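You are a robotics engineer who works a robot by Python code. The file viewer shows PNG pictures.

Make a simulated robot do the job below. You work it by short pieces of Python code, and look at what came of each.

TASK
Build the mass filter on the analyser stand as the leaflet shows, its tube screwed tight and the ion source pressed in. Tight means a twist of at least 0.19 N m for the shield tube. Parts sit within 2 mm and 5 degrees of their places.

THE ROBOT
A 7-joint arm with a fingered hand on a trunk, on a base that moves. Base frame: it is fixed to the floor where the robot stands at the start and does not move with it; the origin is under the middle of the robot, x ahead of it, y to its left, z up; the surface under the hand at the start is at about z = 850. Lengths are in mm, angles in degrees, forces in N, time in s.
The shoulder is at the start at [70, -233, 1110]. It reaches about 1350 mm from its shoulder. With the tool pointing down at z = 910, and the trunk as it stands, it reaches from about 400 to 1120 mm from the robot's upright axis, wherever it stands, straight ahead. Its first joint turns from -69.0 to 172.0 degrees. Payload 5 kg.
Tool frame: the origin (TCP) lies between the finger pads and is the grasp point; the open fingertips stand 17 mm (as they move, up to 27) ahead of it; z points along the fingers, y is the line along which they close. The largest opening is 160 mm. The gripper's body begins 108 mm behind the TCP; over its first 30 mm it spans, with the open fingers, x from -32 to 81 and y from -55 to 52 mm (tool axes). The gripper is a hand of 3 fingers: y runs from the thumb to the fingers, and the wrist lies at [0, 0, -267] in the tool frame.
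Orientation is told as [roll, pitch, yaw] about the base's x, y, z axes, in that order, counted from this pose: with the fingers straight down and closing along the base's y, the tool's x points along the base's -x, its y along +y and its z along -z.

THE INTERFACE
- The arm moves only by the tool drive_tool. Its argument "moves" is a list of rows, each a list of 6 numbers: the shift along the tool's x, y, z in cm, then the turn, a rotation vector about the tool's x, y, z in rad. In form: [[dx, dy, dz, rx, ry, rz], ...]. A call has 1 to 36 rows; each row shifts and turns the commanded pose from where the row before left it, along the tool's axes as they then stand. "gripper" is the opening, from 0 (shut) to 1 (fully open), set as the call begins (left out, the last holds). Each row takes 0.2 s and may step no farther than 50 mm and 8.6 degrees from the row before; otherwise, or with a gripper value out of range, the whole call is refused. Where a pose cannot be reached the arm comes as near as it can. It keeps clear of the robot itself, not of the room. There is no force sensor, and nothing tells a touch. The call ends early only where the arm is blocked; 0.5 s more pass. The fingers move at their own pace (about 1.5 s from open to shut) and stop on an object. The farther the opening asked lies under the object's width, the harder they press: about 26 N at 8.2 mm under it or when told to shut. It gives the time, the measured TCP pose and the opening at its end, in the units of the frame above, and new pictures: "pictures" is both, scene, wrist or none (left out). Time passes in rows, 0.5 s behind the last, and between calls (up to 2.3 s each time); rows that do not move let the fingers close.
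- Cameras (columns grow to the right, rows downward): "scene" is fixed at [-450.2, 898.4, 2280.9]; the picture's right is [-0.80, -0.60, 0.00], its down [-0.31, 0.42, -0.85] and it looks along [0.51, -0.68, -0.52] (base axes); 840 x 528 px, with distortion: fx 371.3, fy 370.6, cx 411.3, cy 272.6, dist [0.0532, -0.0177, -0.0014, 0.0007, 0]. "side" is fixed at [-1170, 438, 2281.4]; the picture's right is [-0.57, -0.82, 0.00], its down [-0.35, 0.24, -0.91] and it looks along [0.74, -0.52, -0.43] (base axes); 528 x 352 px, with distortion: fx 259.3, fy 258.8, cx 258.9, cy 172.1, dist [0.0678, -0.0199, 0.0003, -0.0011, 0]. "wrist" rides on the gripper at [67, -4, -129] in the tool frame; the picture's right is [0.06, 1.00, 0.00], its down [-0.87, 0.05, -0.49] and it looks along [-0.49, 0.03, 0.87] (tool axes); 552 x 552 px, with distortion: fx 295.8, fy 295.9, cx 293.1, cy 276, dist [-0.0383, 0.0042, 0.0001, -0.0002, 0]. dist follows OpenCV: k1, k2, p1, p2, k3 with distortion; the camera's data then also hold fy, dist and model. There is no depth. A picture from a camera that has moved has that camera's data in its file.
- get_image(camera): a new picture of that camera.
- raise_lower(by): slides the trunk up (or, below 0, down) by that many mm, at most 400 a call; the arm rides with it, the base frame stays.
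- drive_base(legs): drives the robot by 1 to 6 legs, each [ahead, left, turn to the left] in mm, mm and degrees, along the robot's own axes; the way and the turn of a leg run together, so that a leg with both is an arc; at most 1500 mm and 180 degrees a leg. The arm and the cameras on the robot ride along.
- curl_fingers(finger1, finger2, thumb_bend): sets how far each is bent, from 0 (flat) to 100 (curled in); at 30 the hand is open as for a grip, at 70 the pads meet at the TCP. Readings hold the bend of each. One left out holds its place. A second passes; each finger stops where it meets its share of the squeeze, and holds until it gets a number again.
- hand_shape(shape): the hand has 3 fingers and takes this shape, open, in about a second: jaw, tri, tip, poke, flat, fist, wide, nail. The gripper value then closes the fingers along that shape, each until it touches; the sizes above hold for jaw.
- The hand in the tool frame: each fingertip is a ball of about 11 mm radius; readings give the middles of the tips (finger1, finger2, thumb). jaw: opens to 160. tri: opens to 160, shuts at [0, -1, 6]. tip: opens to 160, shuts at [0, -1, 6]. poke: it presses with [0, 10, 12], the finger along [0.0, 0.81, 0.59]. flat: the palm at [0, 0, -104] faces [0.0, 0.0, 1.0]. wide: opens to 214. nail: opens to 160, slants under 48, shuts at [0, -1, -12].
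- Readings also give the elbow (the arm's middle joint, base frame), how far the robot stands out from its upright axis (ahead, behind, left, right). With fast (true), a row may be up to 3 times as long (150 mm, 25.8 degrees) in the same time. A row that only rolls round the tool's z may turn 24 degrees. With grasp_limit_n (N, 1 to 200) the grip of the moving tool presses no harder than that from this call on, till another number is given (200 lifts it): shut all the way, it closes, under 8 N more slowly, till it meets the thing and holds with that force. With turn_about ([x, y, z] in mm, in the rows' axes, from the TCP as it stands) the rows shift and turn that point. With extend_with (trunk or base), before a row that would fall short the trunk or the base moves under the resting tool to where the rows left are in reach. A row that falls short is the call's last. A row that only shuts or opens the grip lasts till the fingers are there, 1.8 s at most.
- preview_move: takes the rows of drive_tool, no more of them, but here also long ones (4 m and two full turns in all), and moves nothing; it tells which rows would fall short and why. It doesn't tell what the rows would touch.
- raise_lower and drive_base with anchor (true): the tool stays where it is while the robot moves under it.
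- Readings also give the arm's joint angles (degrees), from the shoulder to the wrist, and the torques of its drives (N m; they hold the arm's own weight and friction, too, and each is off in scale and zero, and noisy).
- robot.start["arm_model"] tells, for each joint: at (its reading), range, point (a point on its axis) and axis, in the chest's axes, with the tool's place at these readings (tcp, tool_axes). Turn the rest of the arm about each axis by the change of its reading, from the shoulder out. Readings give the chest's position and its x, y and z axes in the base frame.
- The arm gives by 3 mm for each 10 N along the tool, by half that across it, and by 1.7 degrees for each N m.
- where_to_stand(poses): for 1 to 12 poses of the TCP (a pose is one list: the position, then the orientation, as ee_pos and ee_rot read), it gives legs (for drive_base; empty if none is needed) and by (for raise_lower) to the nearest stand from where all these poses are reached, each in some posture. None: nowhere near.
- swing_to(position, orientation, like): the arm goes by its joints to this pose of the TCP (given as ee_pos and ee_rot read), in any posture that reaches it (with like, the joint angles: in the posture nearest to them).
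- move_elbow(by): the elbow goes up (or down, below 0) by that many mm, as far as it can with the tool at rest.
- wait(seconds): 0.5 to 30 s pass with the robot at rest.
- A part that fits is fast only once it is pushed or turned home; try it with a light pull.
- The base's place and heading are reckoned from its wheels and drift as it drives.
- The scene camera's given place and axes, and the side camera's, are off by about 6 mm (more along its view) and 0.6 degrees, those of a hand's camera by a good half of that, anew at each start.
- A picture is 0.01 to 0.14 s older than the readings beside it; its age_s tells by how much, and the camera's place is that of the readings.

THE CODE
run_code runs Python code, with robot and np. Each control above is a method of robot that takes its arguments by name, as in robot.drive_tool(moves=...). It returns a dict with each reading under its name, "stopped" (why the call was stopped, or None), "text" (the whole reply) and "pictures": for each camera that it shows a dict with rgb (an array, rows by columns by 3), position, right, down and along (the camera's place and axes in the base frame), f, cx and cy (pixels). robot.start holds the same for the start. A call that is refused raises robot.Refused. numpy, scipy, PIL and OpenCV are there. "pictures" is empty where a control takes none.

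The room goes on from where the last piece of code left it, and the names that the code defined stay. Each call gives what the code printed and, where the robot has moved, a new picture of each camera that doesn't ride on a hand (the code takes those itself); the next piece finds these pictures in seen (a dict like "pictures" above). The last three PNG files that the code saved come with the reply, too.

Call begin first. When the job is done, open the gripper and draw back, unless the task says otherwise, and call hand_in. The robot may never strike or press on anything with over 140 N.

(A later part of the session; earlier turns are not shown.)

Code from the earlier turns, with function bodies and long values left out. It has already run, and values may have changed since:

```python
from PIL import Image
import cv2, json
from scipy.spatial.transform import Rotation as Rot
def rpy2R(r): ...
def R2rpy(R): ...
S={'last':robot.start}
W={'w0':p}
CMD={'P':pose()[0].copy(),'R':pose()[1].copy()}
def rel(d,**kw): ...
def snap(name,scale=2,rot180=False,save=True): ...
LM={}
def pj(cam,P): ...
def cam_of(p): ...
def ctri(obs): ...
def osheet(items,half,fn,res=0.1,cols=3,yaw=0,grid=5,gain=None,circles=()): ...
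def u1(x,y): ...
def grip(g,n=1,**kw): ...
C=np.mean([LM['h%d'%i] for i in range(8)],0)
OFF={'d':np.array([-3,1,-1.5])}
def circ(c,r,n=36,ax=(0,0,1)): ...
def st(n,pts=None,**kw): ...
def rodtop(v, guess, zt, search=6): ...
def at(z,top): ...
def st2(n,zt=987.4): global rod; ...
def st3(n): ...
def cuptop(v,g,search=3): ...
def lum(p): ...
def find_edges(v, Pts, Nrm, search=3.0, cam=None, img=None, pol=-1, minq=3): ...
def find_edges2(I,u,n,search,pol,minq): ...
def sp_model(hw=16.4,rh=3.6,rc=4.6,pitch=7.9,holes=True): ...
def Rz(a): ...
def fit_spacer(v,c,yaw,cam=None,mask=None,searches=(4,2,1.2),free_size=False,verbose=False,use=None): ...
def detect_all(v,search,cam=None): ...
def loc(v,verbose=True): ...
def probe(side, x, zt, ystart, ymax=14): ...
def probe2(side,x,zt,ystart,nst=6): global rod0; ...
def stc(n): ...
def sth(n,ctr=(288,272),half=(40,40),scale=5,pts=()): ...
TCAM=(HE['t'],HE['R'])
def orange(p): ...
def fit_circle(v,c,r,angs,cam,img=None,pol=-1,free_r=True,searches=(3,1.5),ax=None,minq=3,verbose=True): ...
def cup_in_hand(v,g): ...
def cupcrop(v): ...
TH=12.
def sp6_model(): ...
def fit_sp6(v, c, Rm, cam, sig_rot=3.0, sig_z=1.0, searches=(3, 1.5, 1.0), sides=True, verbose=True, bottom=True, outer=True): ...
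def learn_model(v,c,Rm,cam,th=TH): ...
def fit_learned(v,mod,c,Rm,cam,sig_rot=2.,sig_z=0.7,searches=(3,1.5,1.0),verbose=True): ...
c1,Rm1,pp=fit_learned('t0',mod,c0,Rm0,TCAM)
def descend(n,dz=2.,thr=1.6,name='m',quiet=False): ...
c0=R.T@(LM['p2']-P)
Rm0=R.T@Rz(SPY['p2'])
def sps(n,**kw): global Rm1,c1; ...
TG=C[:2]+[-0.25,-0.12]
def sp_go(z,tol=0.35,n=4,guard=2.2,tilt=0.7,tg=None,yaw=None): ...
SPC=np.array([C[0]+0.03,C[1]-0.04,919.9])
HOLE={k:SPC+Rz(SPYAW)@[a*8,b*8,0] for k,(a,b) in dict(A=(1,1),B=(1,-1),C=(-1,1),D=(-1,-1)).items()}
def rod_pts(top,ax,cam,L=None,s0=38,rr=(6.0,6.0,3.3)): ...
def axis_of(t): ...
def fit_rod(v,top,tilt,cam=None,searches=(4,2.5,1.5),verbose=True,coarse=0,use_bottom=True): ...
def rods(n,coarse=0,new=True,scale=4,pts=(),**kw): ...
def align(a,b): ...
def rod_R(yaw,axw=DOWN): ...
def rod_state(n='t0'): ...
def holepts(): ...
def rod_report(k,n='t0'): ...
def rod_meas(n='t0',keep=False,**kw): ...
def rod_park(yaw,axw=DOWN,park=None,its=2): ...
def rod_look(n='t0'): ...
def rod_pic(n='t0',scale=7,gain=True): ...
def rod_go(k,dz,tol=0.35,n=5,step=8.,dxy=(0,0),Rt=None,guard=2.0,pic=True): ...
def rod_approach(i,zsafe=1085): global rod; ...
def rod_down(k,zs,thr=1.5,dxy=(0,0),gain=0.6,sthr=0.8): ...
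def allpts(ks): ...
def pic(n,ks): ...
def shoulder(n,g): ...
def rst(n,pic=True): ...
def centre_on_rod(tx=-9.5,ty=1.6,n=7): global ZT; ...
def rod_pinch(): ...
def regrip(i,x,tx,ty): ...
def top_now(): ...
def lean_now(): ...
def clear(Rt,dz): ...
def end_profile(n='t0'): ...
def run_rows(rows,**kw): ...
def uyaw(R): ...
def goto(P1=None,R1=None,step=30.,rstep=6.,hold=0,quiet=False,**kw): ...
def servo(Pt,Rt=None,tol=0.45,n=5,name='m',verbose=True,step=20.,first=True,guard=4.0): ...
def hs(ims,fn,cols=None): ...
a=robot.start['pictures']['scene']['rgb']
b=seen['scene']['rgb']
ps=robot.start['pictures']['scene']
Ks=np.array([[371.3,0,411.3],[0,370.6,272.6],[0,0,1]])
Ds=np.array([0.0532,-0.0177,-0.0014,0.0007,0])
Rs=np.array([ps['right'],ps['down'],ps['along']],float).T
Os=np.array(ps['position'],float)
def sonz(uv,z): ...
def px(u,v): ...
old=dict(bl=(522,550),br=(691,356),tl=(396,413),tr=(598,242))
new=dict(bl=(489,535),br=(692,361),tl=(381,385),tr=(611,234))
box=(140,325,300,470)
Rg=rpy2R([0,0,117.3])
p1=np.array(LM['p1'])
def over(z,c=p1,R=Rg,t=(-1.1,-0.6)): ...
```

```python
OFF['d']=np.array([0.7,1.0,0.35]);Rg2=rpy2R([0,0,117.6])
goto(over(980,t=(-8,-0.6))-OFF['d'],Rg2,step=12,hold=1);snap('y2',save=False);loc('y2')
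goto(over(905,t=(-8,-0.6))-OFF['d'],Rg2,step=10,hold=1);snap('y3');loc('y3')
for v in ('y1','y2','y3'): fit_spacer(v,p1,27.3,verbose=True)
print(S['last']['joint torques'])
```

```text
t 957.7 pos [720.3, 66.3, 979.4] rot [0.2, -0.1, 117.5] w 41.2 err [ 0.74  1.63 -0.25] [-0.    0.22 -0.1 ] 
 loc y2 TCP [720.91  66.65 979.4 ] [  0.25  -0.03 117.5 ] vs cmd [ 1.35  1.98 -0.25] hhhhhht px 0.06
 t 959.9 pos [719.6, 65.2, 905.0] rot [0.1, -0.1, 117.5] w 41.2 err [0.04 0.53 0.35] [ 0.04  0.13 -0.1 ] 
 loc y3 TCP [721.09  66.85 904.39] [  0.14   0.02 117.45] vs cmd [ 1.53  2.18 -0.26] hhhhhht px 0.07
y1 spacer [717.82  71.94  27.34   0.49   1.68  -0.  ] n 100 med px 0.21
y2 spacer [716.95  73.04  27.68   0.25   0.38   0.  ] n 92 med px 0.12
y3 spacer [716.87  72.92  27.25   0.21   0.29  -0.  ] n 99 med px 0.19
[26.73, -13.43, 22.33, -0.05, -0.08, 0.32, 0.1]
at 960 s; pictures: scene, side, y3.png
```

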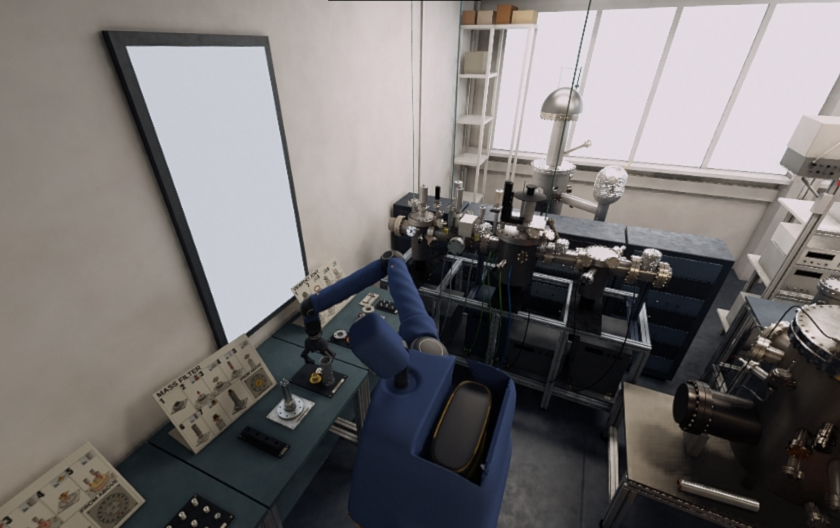

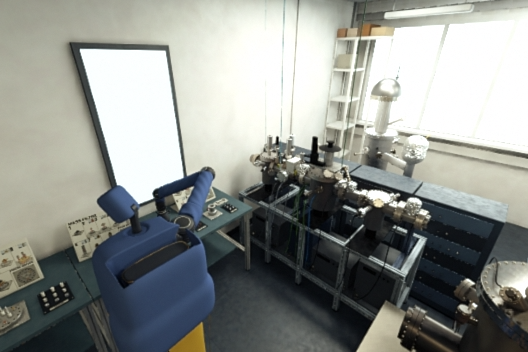

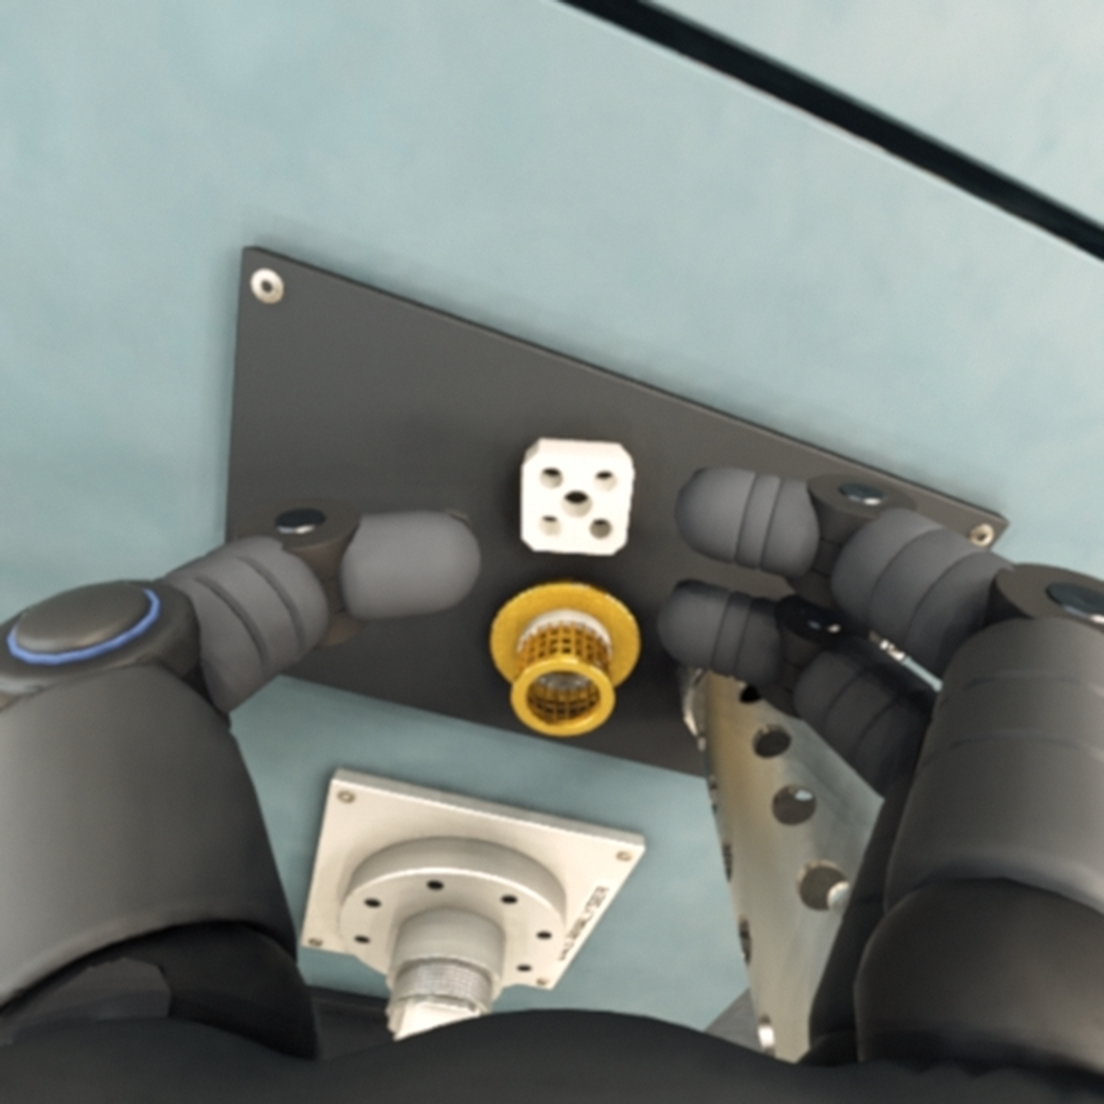

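```python
p1=np.array([717.0,73.0,868.1]);OFF['d']=np.array([1.4,2.1,-0.2]);Rg2=rpy2R([-0.1,0,117.45])
def over(z,t=(-1.1,-0.6)): return np.r_[p1[:2],z]-Rg@np.array([t[0],t[1],0])
servo(over(876),Rg2,step=8,name='y4');Image.fromarray(W['y4']['rgb']).resize((1104,1104),Image.LANCZOS).save('y4.png')
servo(over(862),Rg2,step=6,name='y5',tol=0.35)
P,R,o=descend(6,dz=1.5,thr=1.3,name='y6');Image.fromarray(W['y6']['rgb']).resize((1104,1104),Image.LANCZOS).save('y6.png')
print('spacer in tool',R.T@(p1-P))
```

```text
servo y4 4 err [-0.23 -0.29  0.22] rpy [  0.13   0.01 117.46] off [ 1.08  2.63 -0.71] hhhhht
servo y5 3 err [-0.14  0.18  0.33] rpy [  0.21  -0.07 117.52] off [ 0.73  2.47 -0.45] hhh
  z 862.08 lag [ 0.08 -0.01  1.24] rpy [  0.19  -0.05 117.51] tq [26.9, -9.51, 21.55, 0.18]
  z 860.41 lag [-0.4  -0.14  1.08] rpy [  0.18  -0.1  117.48] tq [27.59, -10.11, 22.14, -0.39]
  z 858.72 lag [ 0.46 -0.09  0.88] rpy [  0.16  -0.1  117.53] tq [27.41, -9.32, 21.64, -0.02]
  z 857.19 lag [-0.24  0.15  0.86] rpy [  0.17  -0.04 117.45] tq [26.21, -10.02, 21.4, -0.38]
  z 856.65 lag [ 0.2  -0.83  1.81] rpy [  0.15  -0.03 117.48] tq [26.41, -8.61, 20.09, -0.11]
spacer in tool [ -1.72  -0.82 -11.46]
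at 969 s; pictures: scene, side, y4.png, y6.png
```

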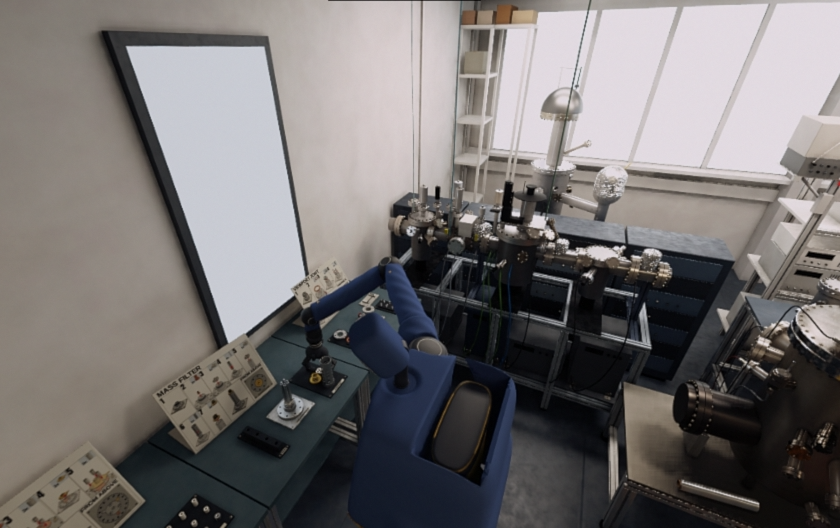

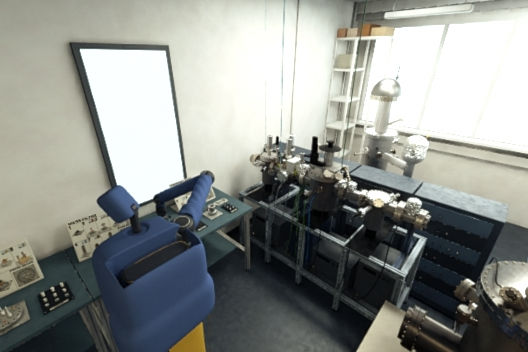

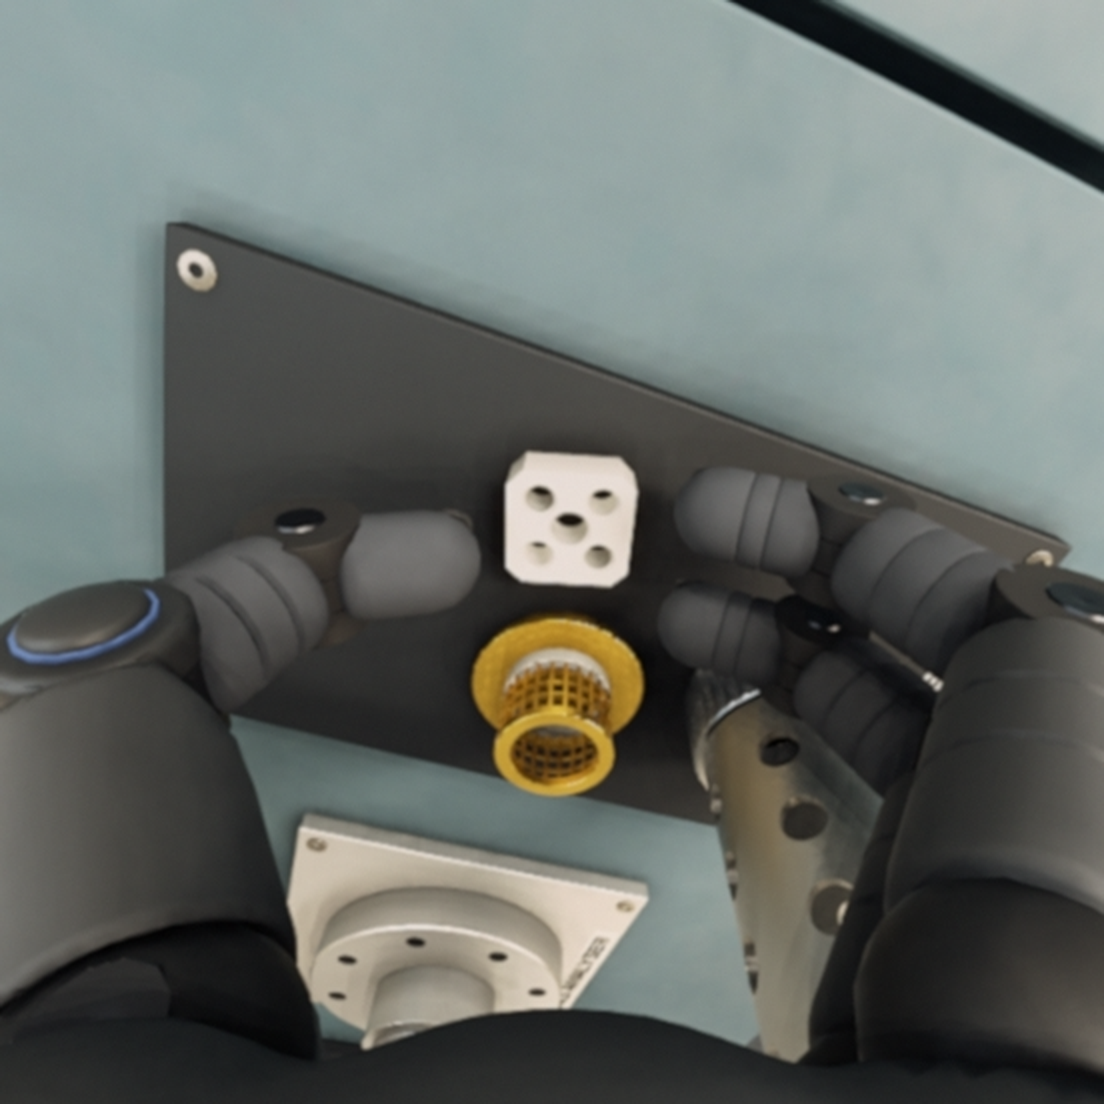

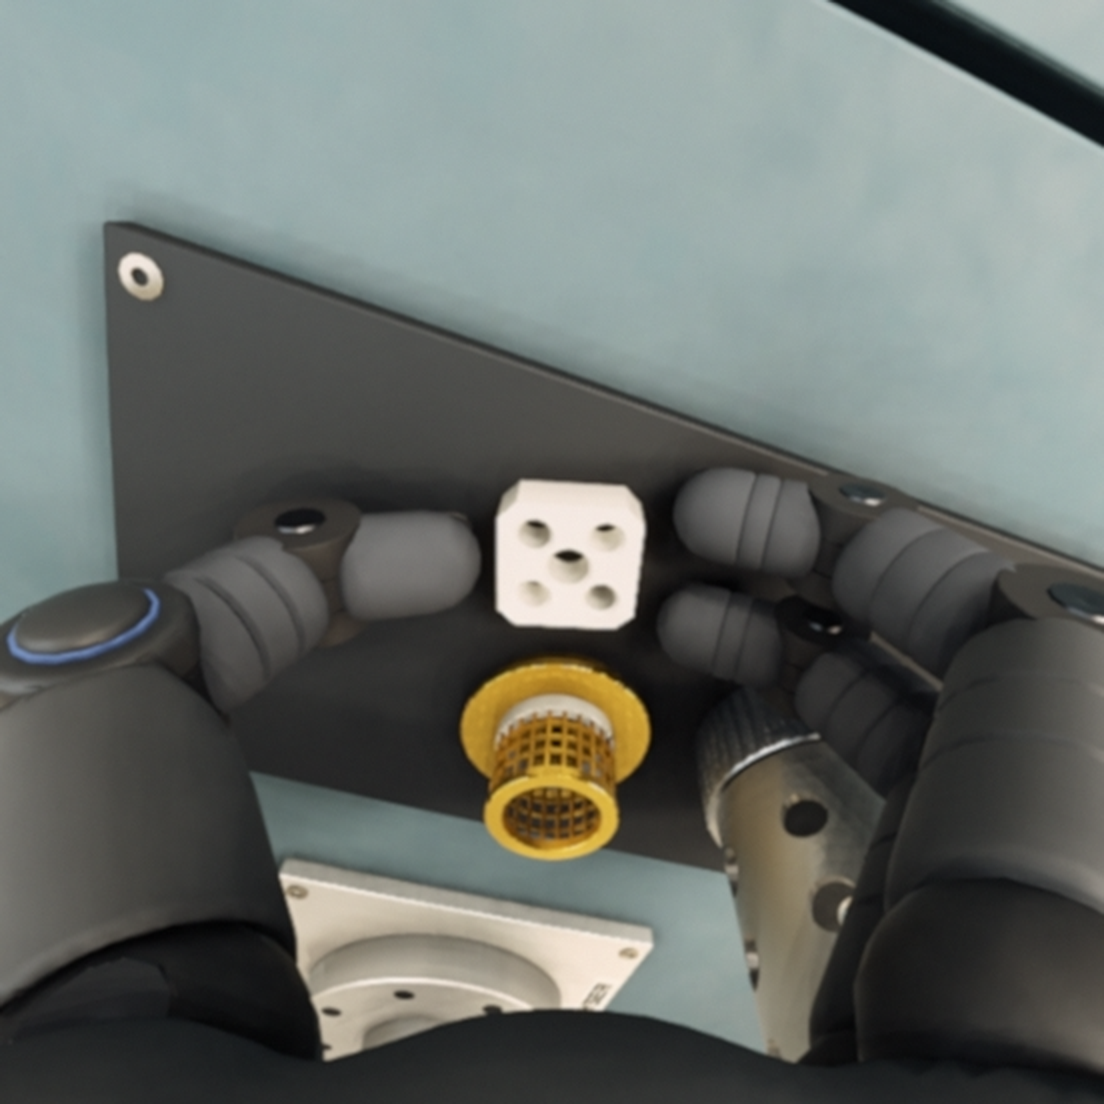

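```python
print('old',c0,Rm0,c1)
rel([0,0,0.8],quiet=True,hold=2);snap('r2',save=False);P,R=loc('r2')
x=fit_spacer('r2',p1,27.3,verbose=True)
c0=R.T@(np.r_[x[:2],868.1]-P);Rm0=R.T@Rz(x[2]+90);print(c0,Rm0)
mod=learn_model('r2',c0,Rm0,TCAM);ims=[];sps('r2')
ACT=[]
grip(0.0,n=8,grasp_limit_n=12);sps('r3')
goto(CMD['P']+[0,0,8],step=4,quiet=True,hold=2);sps('r4')
hs(ims,'sp.png')
```

```text
old [ -0.7   -0.25 -11.24] [[-1.    0.   -0.  ]
 [ 0.    1.    0.01]
 [ 0.    0.01 -1.  ]] [ -1.73  -0.67 -11.42]
 loc r2 TCP [717.39  71.21 856.7 ] [  0.23  -0.05 117.5 ] vs cmd [1.29 1.76 0.63] hh px 0.03
r2 spacer [717.22  72.27  27.28   0.11   0.15   0.03] n 92 med px 0.15
[ -1.04  -0.3  -11.4 ] [[-1. -0. -0.]
 [-0.  1.  0.]
 [ 0.  0. -1.]]
r2 c [ -1.05  -0.28 -11.35] drot [ 0.16 -0.05  0.02] bottom [-1.05 -0.3   0.65] n 82 px 0.05
    w 41.3 TCP [717.38  71.25 856.69]
r3 c [ -1.49   0.02 -12.17] drot [-0.4 -0.2 -1.7] bottom [-1.52 -0.11 -0.17] n 82 px 0.14
    w 27.3 TCP [717.6  70.9 855.6]
r4 c [ -1.42   0.01 -12.24] drot [-0.12 -0.08 -1.63] bottom [-1.43 -0.07 -0.24] n 82 px 0.12
    w 27.3 TCP [717.25  71.16 863.63]
at 972 s; pictures: scene, side, sp.png
```

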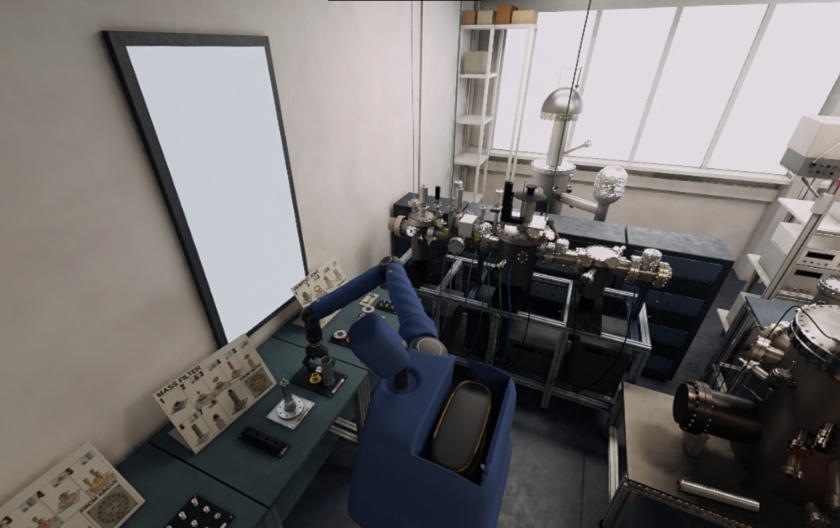

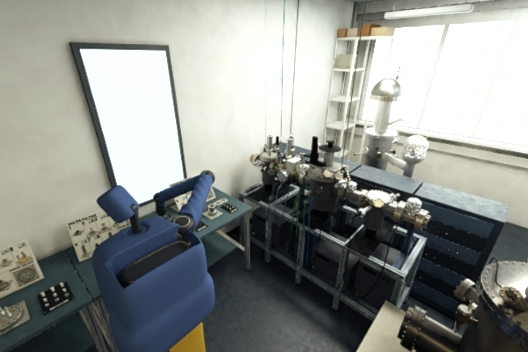

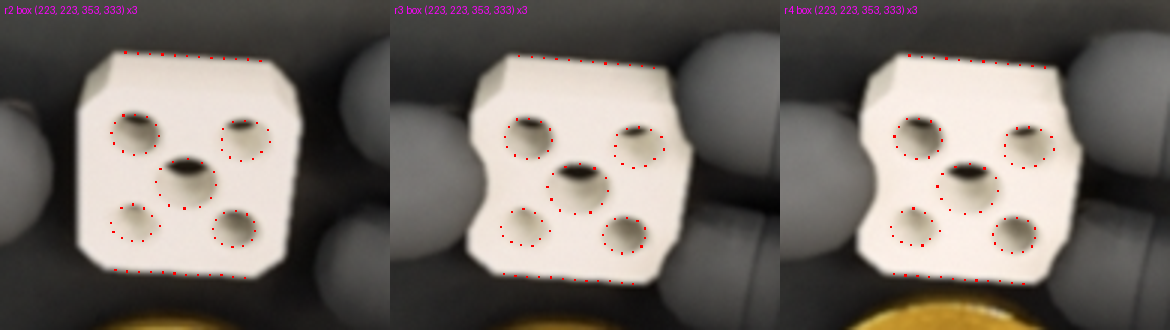

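```python
ims=[]
goto(CMD['P']+Rg@[6,0,0]+[0,0,25],step=6,quiet=True)
goto(np.r_[CMD['P'][:2],1070],step=10,quiet=True,hold=1);sps('r5')
goto([650,303,1070],[0,0,103.3],step=10,rstep=2,hold=2);P,R=sps('r6');print(R2rpy(R),P-CMD['P'])
hs(ims,'sp.png');Image.fromarray(W['r6']['rgb']).resize((1104,1104),Image.LANCZOS).save('r6.png')
```

```text
r5 c [ -1.53  -0.19 -11.49] drot [-0.38  0.45 -1.73] bottom [-1.43 -0.31  0.51] n 79 px 0.15
    w 26.5 TCP [ 719.56   66.52 1070.76]
 t 983.3 pos [649.0, 306.0, 1070.6] rot [0.2, 0.1, 103.2] w 26.5 err [-1.   3.   0.6] [-0.14  0.17 -0.1 ] 
r6 c [ -1.58  -0.19 -11.43] drot [-0.42 -0.33 -2.07] bottom [-1.63 -0.33  0.57] n 80 px 0.2
    w 26.5 TCP [ 651.16  305.25 1070.06]
[  0.05   0.13 103.24] [1.16 2.25 0.06]
at 983 s; pictures: scene, side, sp.png, r6.png
```

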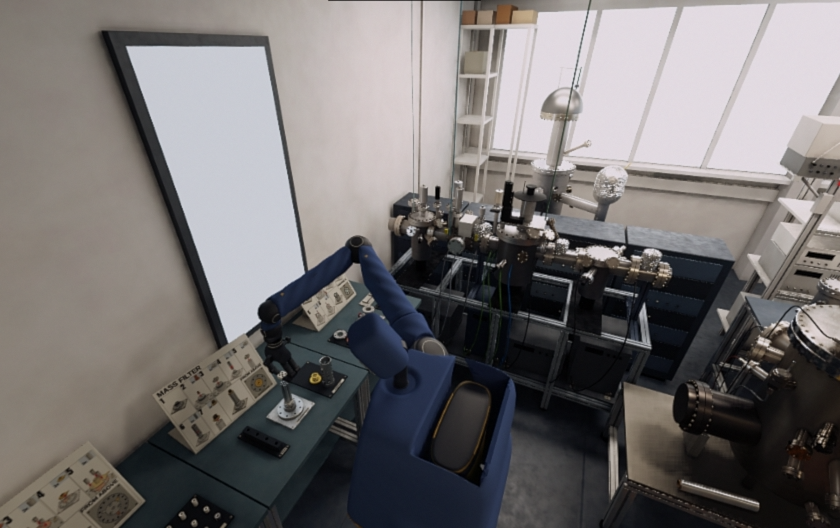

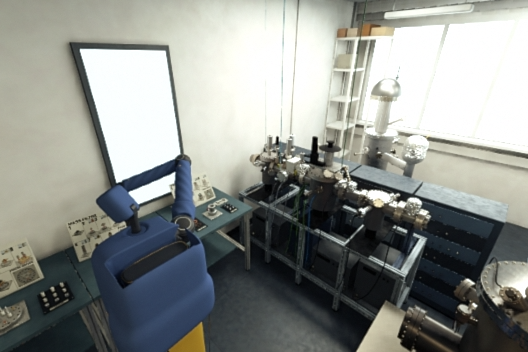

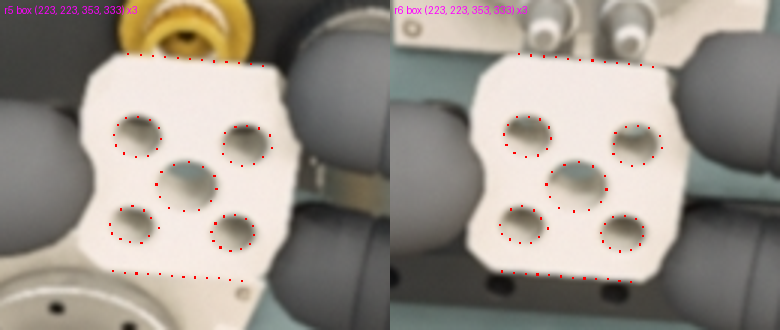

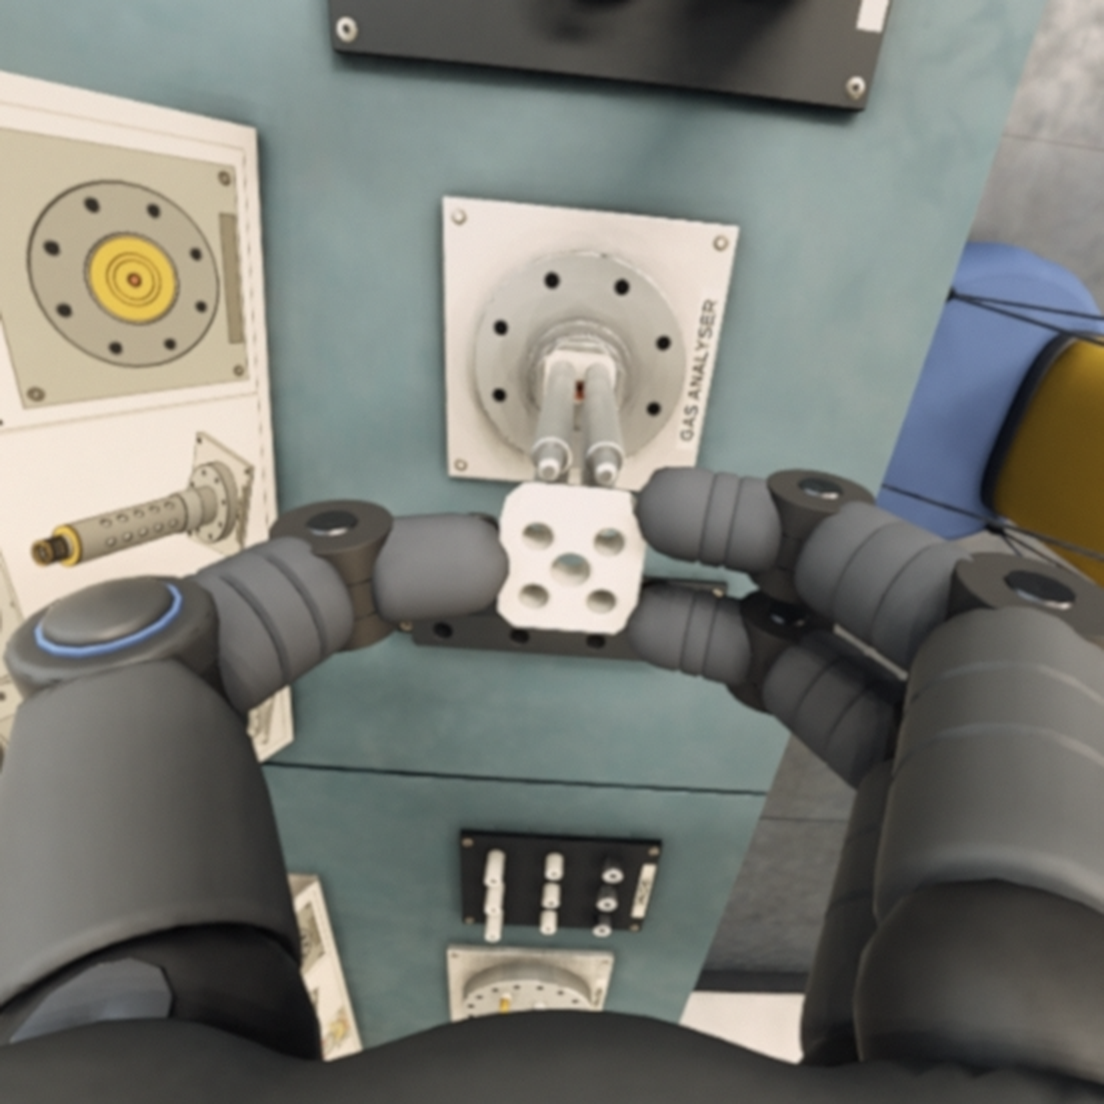

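```python
for v,ks in (('x1','ABCD'),('x2','ABCD'),('r6','BD')):
    print(v,[np.round(rodtop(v,HOLE[k],1040.2,search=2.)[:2]-HOLE[k][:2],2) for k in ks])
print(SPC,C,TG)
osheet([(v,np.r_[SPC[:2],1040.2]) for v in ('x1','x2','r6')],18,'o.png',res=0.08,yaw=11.75,grid=8,circles=[(a,b,2.2) for a in(-8,8) for b in (-8,8)])
TGT=np.array(SPC[:2])+[0.3,-0.3]
OFF['d']=np.array([1.0,2.3,0.1]);W['t0']=W['r6'];ims=[]
sp_go(1052,tg=TGT,yaw=101.75,guard=3)
sp_go(1044.5,tg=TGT,yaw=101.75,guard=3,tol=0.3)
hs(ims,'sp.png')
```

```text
x1 [array([0.6, 0. ]), array([ 0.7, -0.2]), array([ 0.8, -0.3]), array([0.5, 0.4])]
x2 [array([ 0.4, -0.8]), array([ 0.1, -0.7]), array([ 0.3, -0.9]), array([ 0.4, -0.8])]
r6 [array([ 0.1, -0.7]), array([ 1.1, -2.1])]
[650.16 307.1  919.9 ] [650.13 307.14 874.36] [649.88 307.02]
servo t0 2 err [-0.01 -0.31  0.06] rpy [  0.07   0.   103.77] off [ 1.71  1.59 -0.45] hhhhhhtr
t0 c [ -1.52  -0.2  -11.53] drot [-0.29 -0.1  -1.98] bottom [-1.53 -0.31  0.47] n 80 px 0.16
    w 26.5 TCP [ 650.54  304.83 1052.62]
  -> bottom [   0.34   -0.76 1052.15] rpy [ -0.44  -0.06 101.57]
servo t0 1 err [-0.22  0.07 -0.01] rpy [  0.61   0.09 103.8 ] off [ 1.97  2.32 -0.45] hhhhhht
t0 c [ -1.53  -0.18 -11.56] drot [-0.56 -0.01 -2.09] bottom [-1.52 -0.35  0.44] n 80 px 0.17
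    w 26.5 TCP [ 650.32  305.31 1044.96]
  -> bottom [   0.15   -0.28 1044.51] rpy [ -0.18   0.14 101.49]
at 988 s; pictures: scene, side, o.png, sp.png
```

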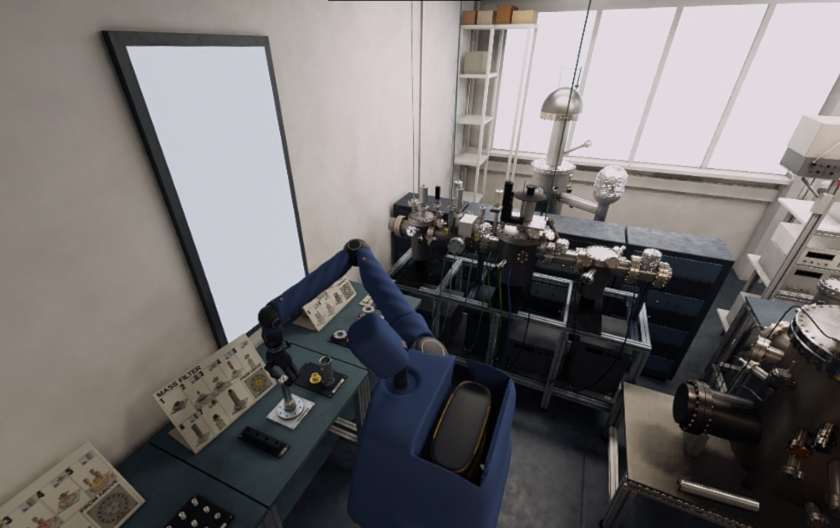

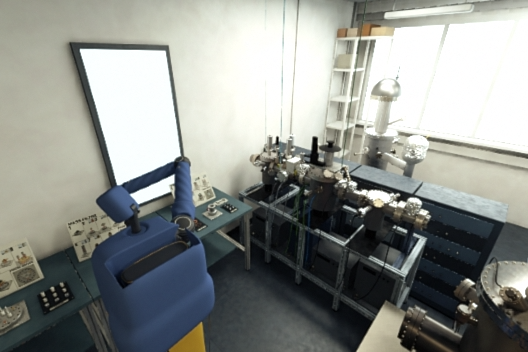

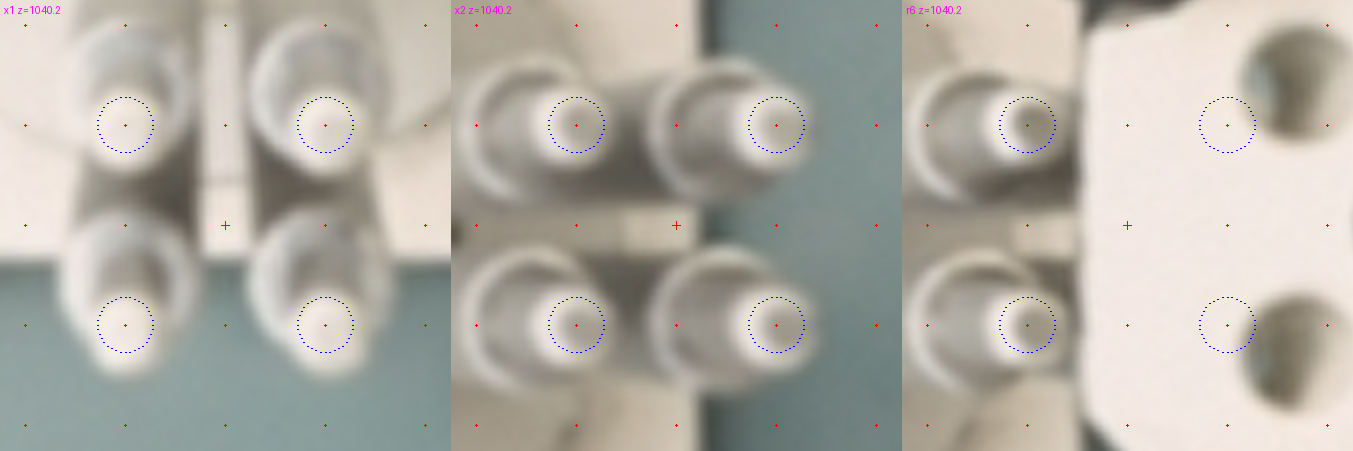

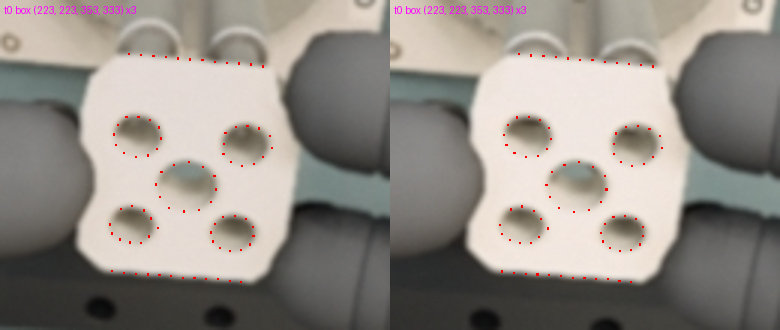

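```python
TGT=np.array(SPC[:2])+[0.05,0.05];ims=[]
sp_go(1042,tg=TGT,yaw=101.75,guard=2.5,tol=0.3)
def sp_step(dz,n):
    for i in range(n):
        P,R=W['t0']['tcp'];cb=c1-TH*Rm1[:,2];e=TGT-(P+R@cb)[:2]
        rel(np.r_[np.clip(e*0.6,-.5,.5),-dz],quiet=True,hold=1);P,R=sps('t0',verbose=False);cb=c1-TH*Rm1[:,2]
        lag=P-CMD['P']-OFF['d'];rp=Rot.from_matrix(R@Rm1).as_euler('xyz',degrees=True)
        print('bottom',P+R@cb-[C[0],C[1],0],'rpy',rp,'c',c1,'lag',lag)
        if lag[2]>1.6 or np.abs(rp[:2]).max()>2.5 or c1[2]<-12.8:break
sp_step(1.5,4)
hs(ims,'sp.png',cols=3)
```

```text
servo t0 2 err [-0.25 -0.27  0.1 ] rpy [  0.73   0.09 104.27] off [1.96 2.69 0.55] hhhhhhtr
t0 c [ -1.57  -0.2  -11.5 ] drot [-0.38 -0.17 -2.05] bottom [-1.6  -0.33  0.5 ] n 80 px 0.17
    w 26.5 TCP [ 650.    305.32 1042.55]
  -> bottom [  -0.21   -0.19 1042.04] rpy [  0.12  -0.01 102.  ]
    w 26.4 TCP [ 650.03  304.96 1040.66]
bottom [  -0.2    -0.54 1040.13] rpy [  0.11  -0.06 102.05] c [ -1.58  -0.19 -11.47] lag [-0.25 -0.44 -0.15]
    w 26.4 TCP [ 650.01  305.2  1038.59]
bottom [  -0.17   -0.33 1038.15] rpy [  0.06   0.01 102.05] c [ -1.55  -0.22 -11.57] lag [-0.44 -0.53 -0.72]
    w 26.4 TCP [ 649.8   305.91 1037.58]
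bottom [  -0.34    0.31 1037.15] rpy [  0.09   0.16 102.  ] c [ -1.52  -0.24 -11.57] lag [-0.8  -0.02 -0.23]
    w 26.4 TCP [ 649.71  305.57 1036.14]
bottom [  -0.42   -0.14 1035.87] rpy [  0.08   0.3  102.1 ] c [ -1.43  -0.23 -11.73] lag [-1.14 -0.18 -0.18]
at 992 s; pictures: scene, side, sp.png
```

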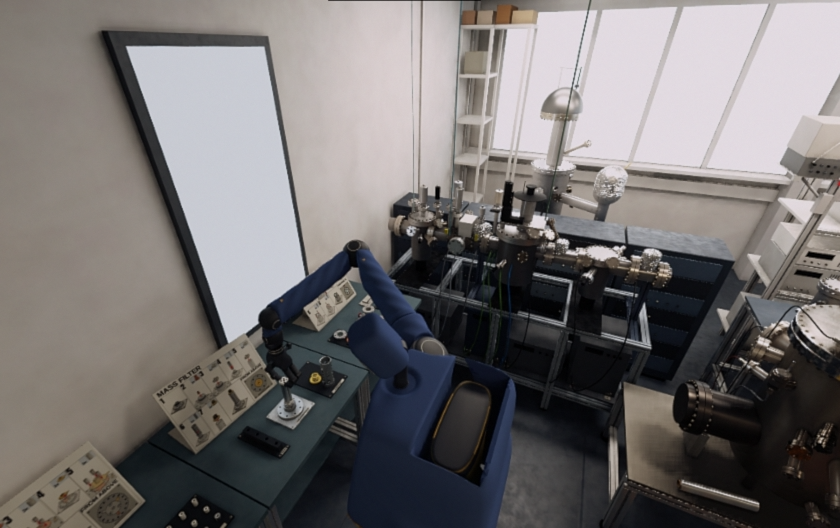

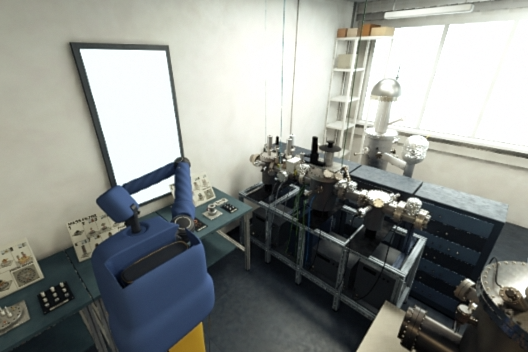

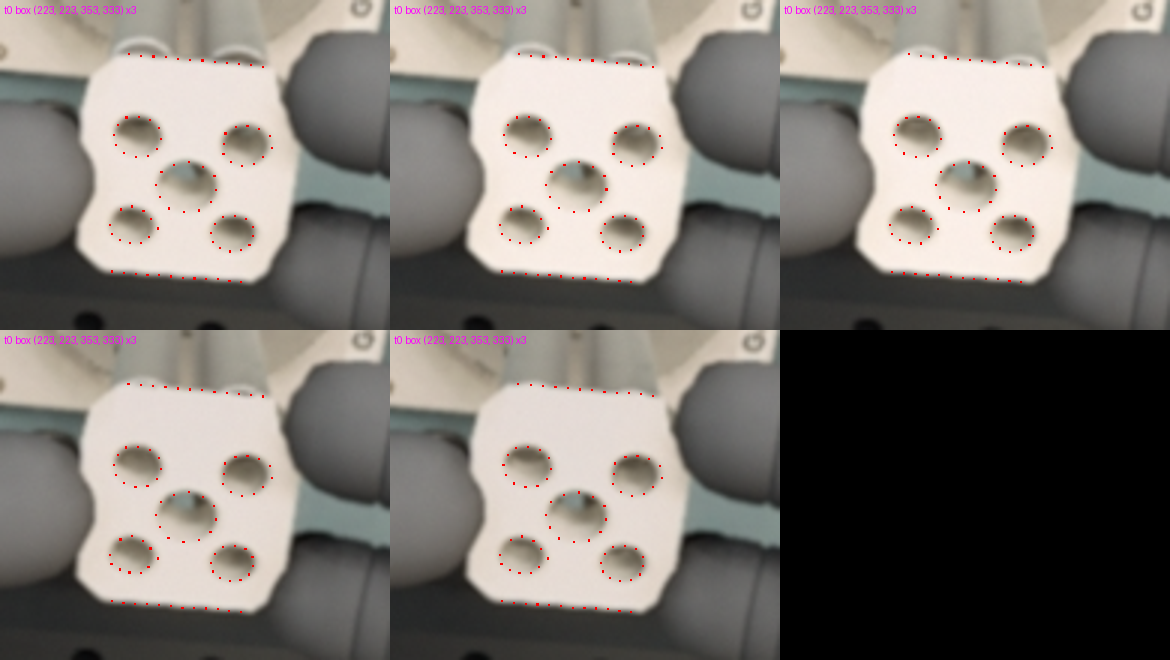

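```python
ims=[];sp_step(1.5,6);hs(ims,'sp.png',cols=3)
```

```text
w 26.4 TCP [ 650.6   305.42 1034.5 ]
bottom [   0.31   -0.09 1033.96] rpy [  0.45   0.04 102.11] c [ -1.61  -0.19 -11.46] lag [-0.55 -0.42 -0.32]
    w 26.4 TCP [ 650.74  305.29 1033.21]
bottom [   0.53   -0.26 1032.79] rpy [  0.13   0.09 101.93] c [ -1.56  -0.19 -11.58] lag [-0.27 -0.61 -0.11]
    w 26.4 TCP [ 650.35  305.19 1031.12]
bottom [  -0.19   -0.01 1030.18] rpy [  0.9   -1.48 102.1 ] c [ -1.63  -0.12 -11.06] lag [-0.4  -0.87 -0.69]
    w 26.8 TCP [ 650.83  305.53 1030.08]
bottom [   0.53    0.28 1029.54] rpy [  0.38  -1.1  102.03] c [ -1.63  -0.22 -11.46] lag [-0.08 -0.55 -0.23]
    w 27.0 TCP [ 650.25  305.71 1029.42]
bottom [  -0.02    0.73 1029.26] rpy [  0.84  -1.56 102.38] c [ -1.77  -0.43 -11.85] lag [-0.39 -0.21  0.6 ]
    w 27.0 TCP [ 650.32  305.3  1029.28]
bottom [   0.07    0.39 1029.34] rpy [  0.74  -1.51 102.25] c [ -1.85  -0.45 -12.06] lag [-0.38 -0.18  1.97]
at 996 s; pictures: scene, side, sp.png
```

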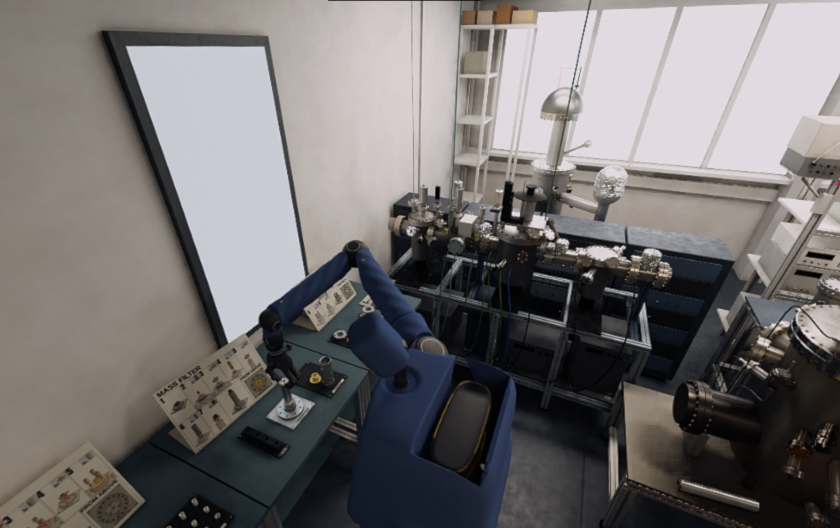

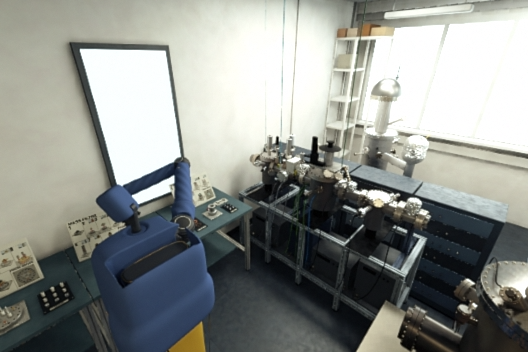

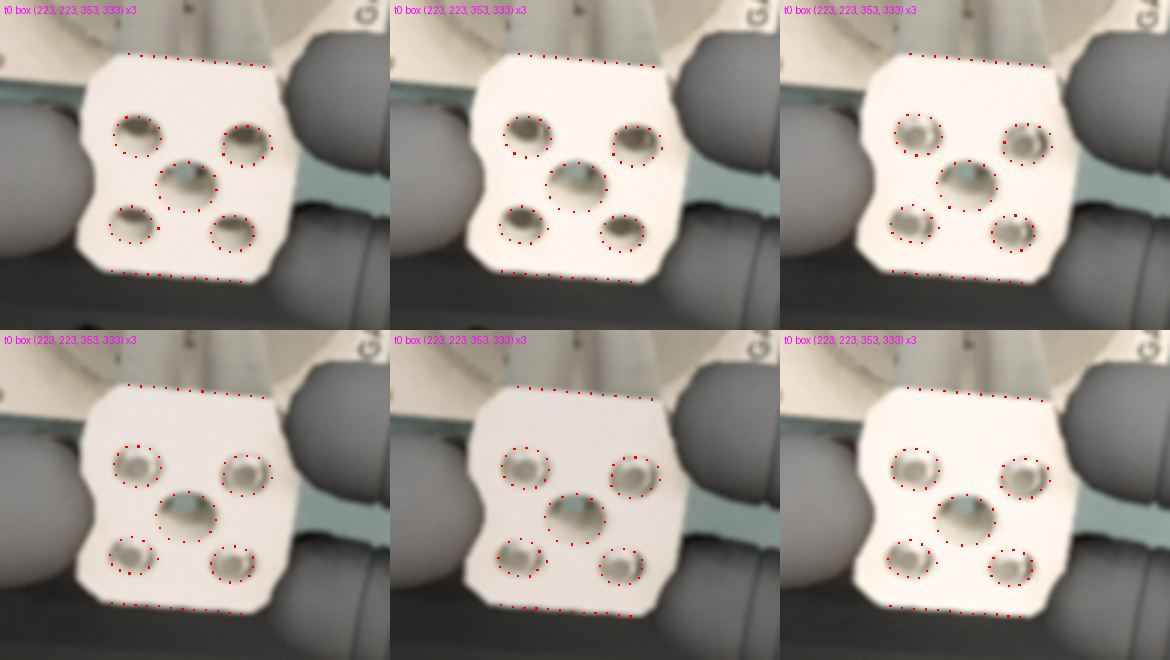

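```python
rel([0,0,2.0],quiet=True,hold=2);grip(44/160,n=6);snap('s0',save=False);loc('s0')
goto(CMD['P']+[0,0,50],step=6,quiet=True,hold=2);snap('s1');loc('s1')
goto(CMD['P'],[0,0,11.8],quiet=True,hold=2);snap('s2');loc('s2')
for v in ('s0','s1','s2'): fit_spacer(v,np.r_[SPC[:2],1042.0],11.75,verbose=True,use='out')
osheet([(v,np.r_[SPC[:2],1042.0]) for v in ('s0','s1','s2')],22,'o.png',res=0.1,yaw=11.75,grid=8,circles=[(a,b,3.9) for a in(-8,8) for b in (-8,8)])
```

```text
loc s0 TCP [ 651.02  304.51 1029.05] [  0.73   0.13 104.28] vs cmd [2.39 1.66 0.05] hhhhhhtrr px 0.05
 loc s1 TCP [ 650.26  304.79 1079.24] [  0.72   0.09 104.27] vs cmd [1.63 1.95 0.25] hhhhhhtt px 0.03
 loc s2 TCP [ 648.35  305.45 1079.46] [-0.2  -0.05 11.33] vs cmd [-0.28  2.61  0.46] hhhhhhtttrr px 0.07
s0 spacer [650.38 307.69  11.97  -0.01   0.     0.  ] n 36 med px 0.11
s1 spacer [650.57 307.4   12.12  -0.05   0.     0.  ] n 36 med px 0.11
s2 spacer [650.88 307.15  12.06   0.08   0.     0.  ] n 32 med px 0.06
at 1005 s; pictures: scene, side, s1.png, s2.png, o.png
```

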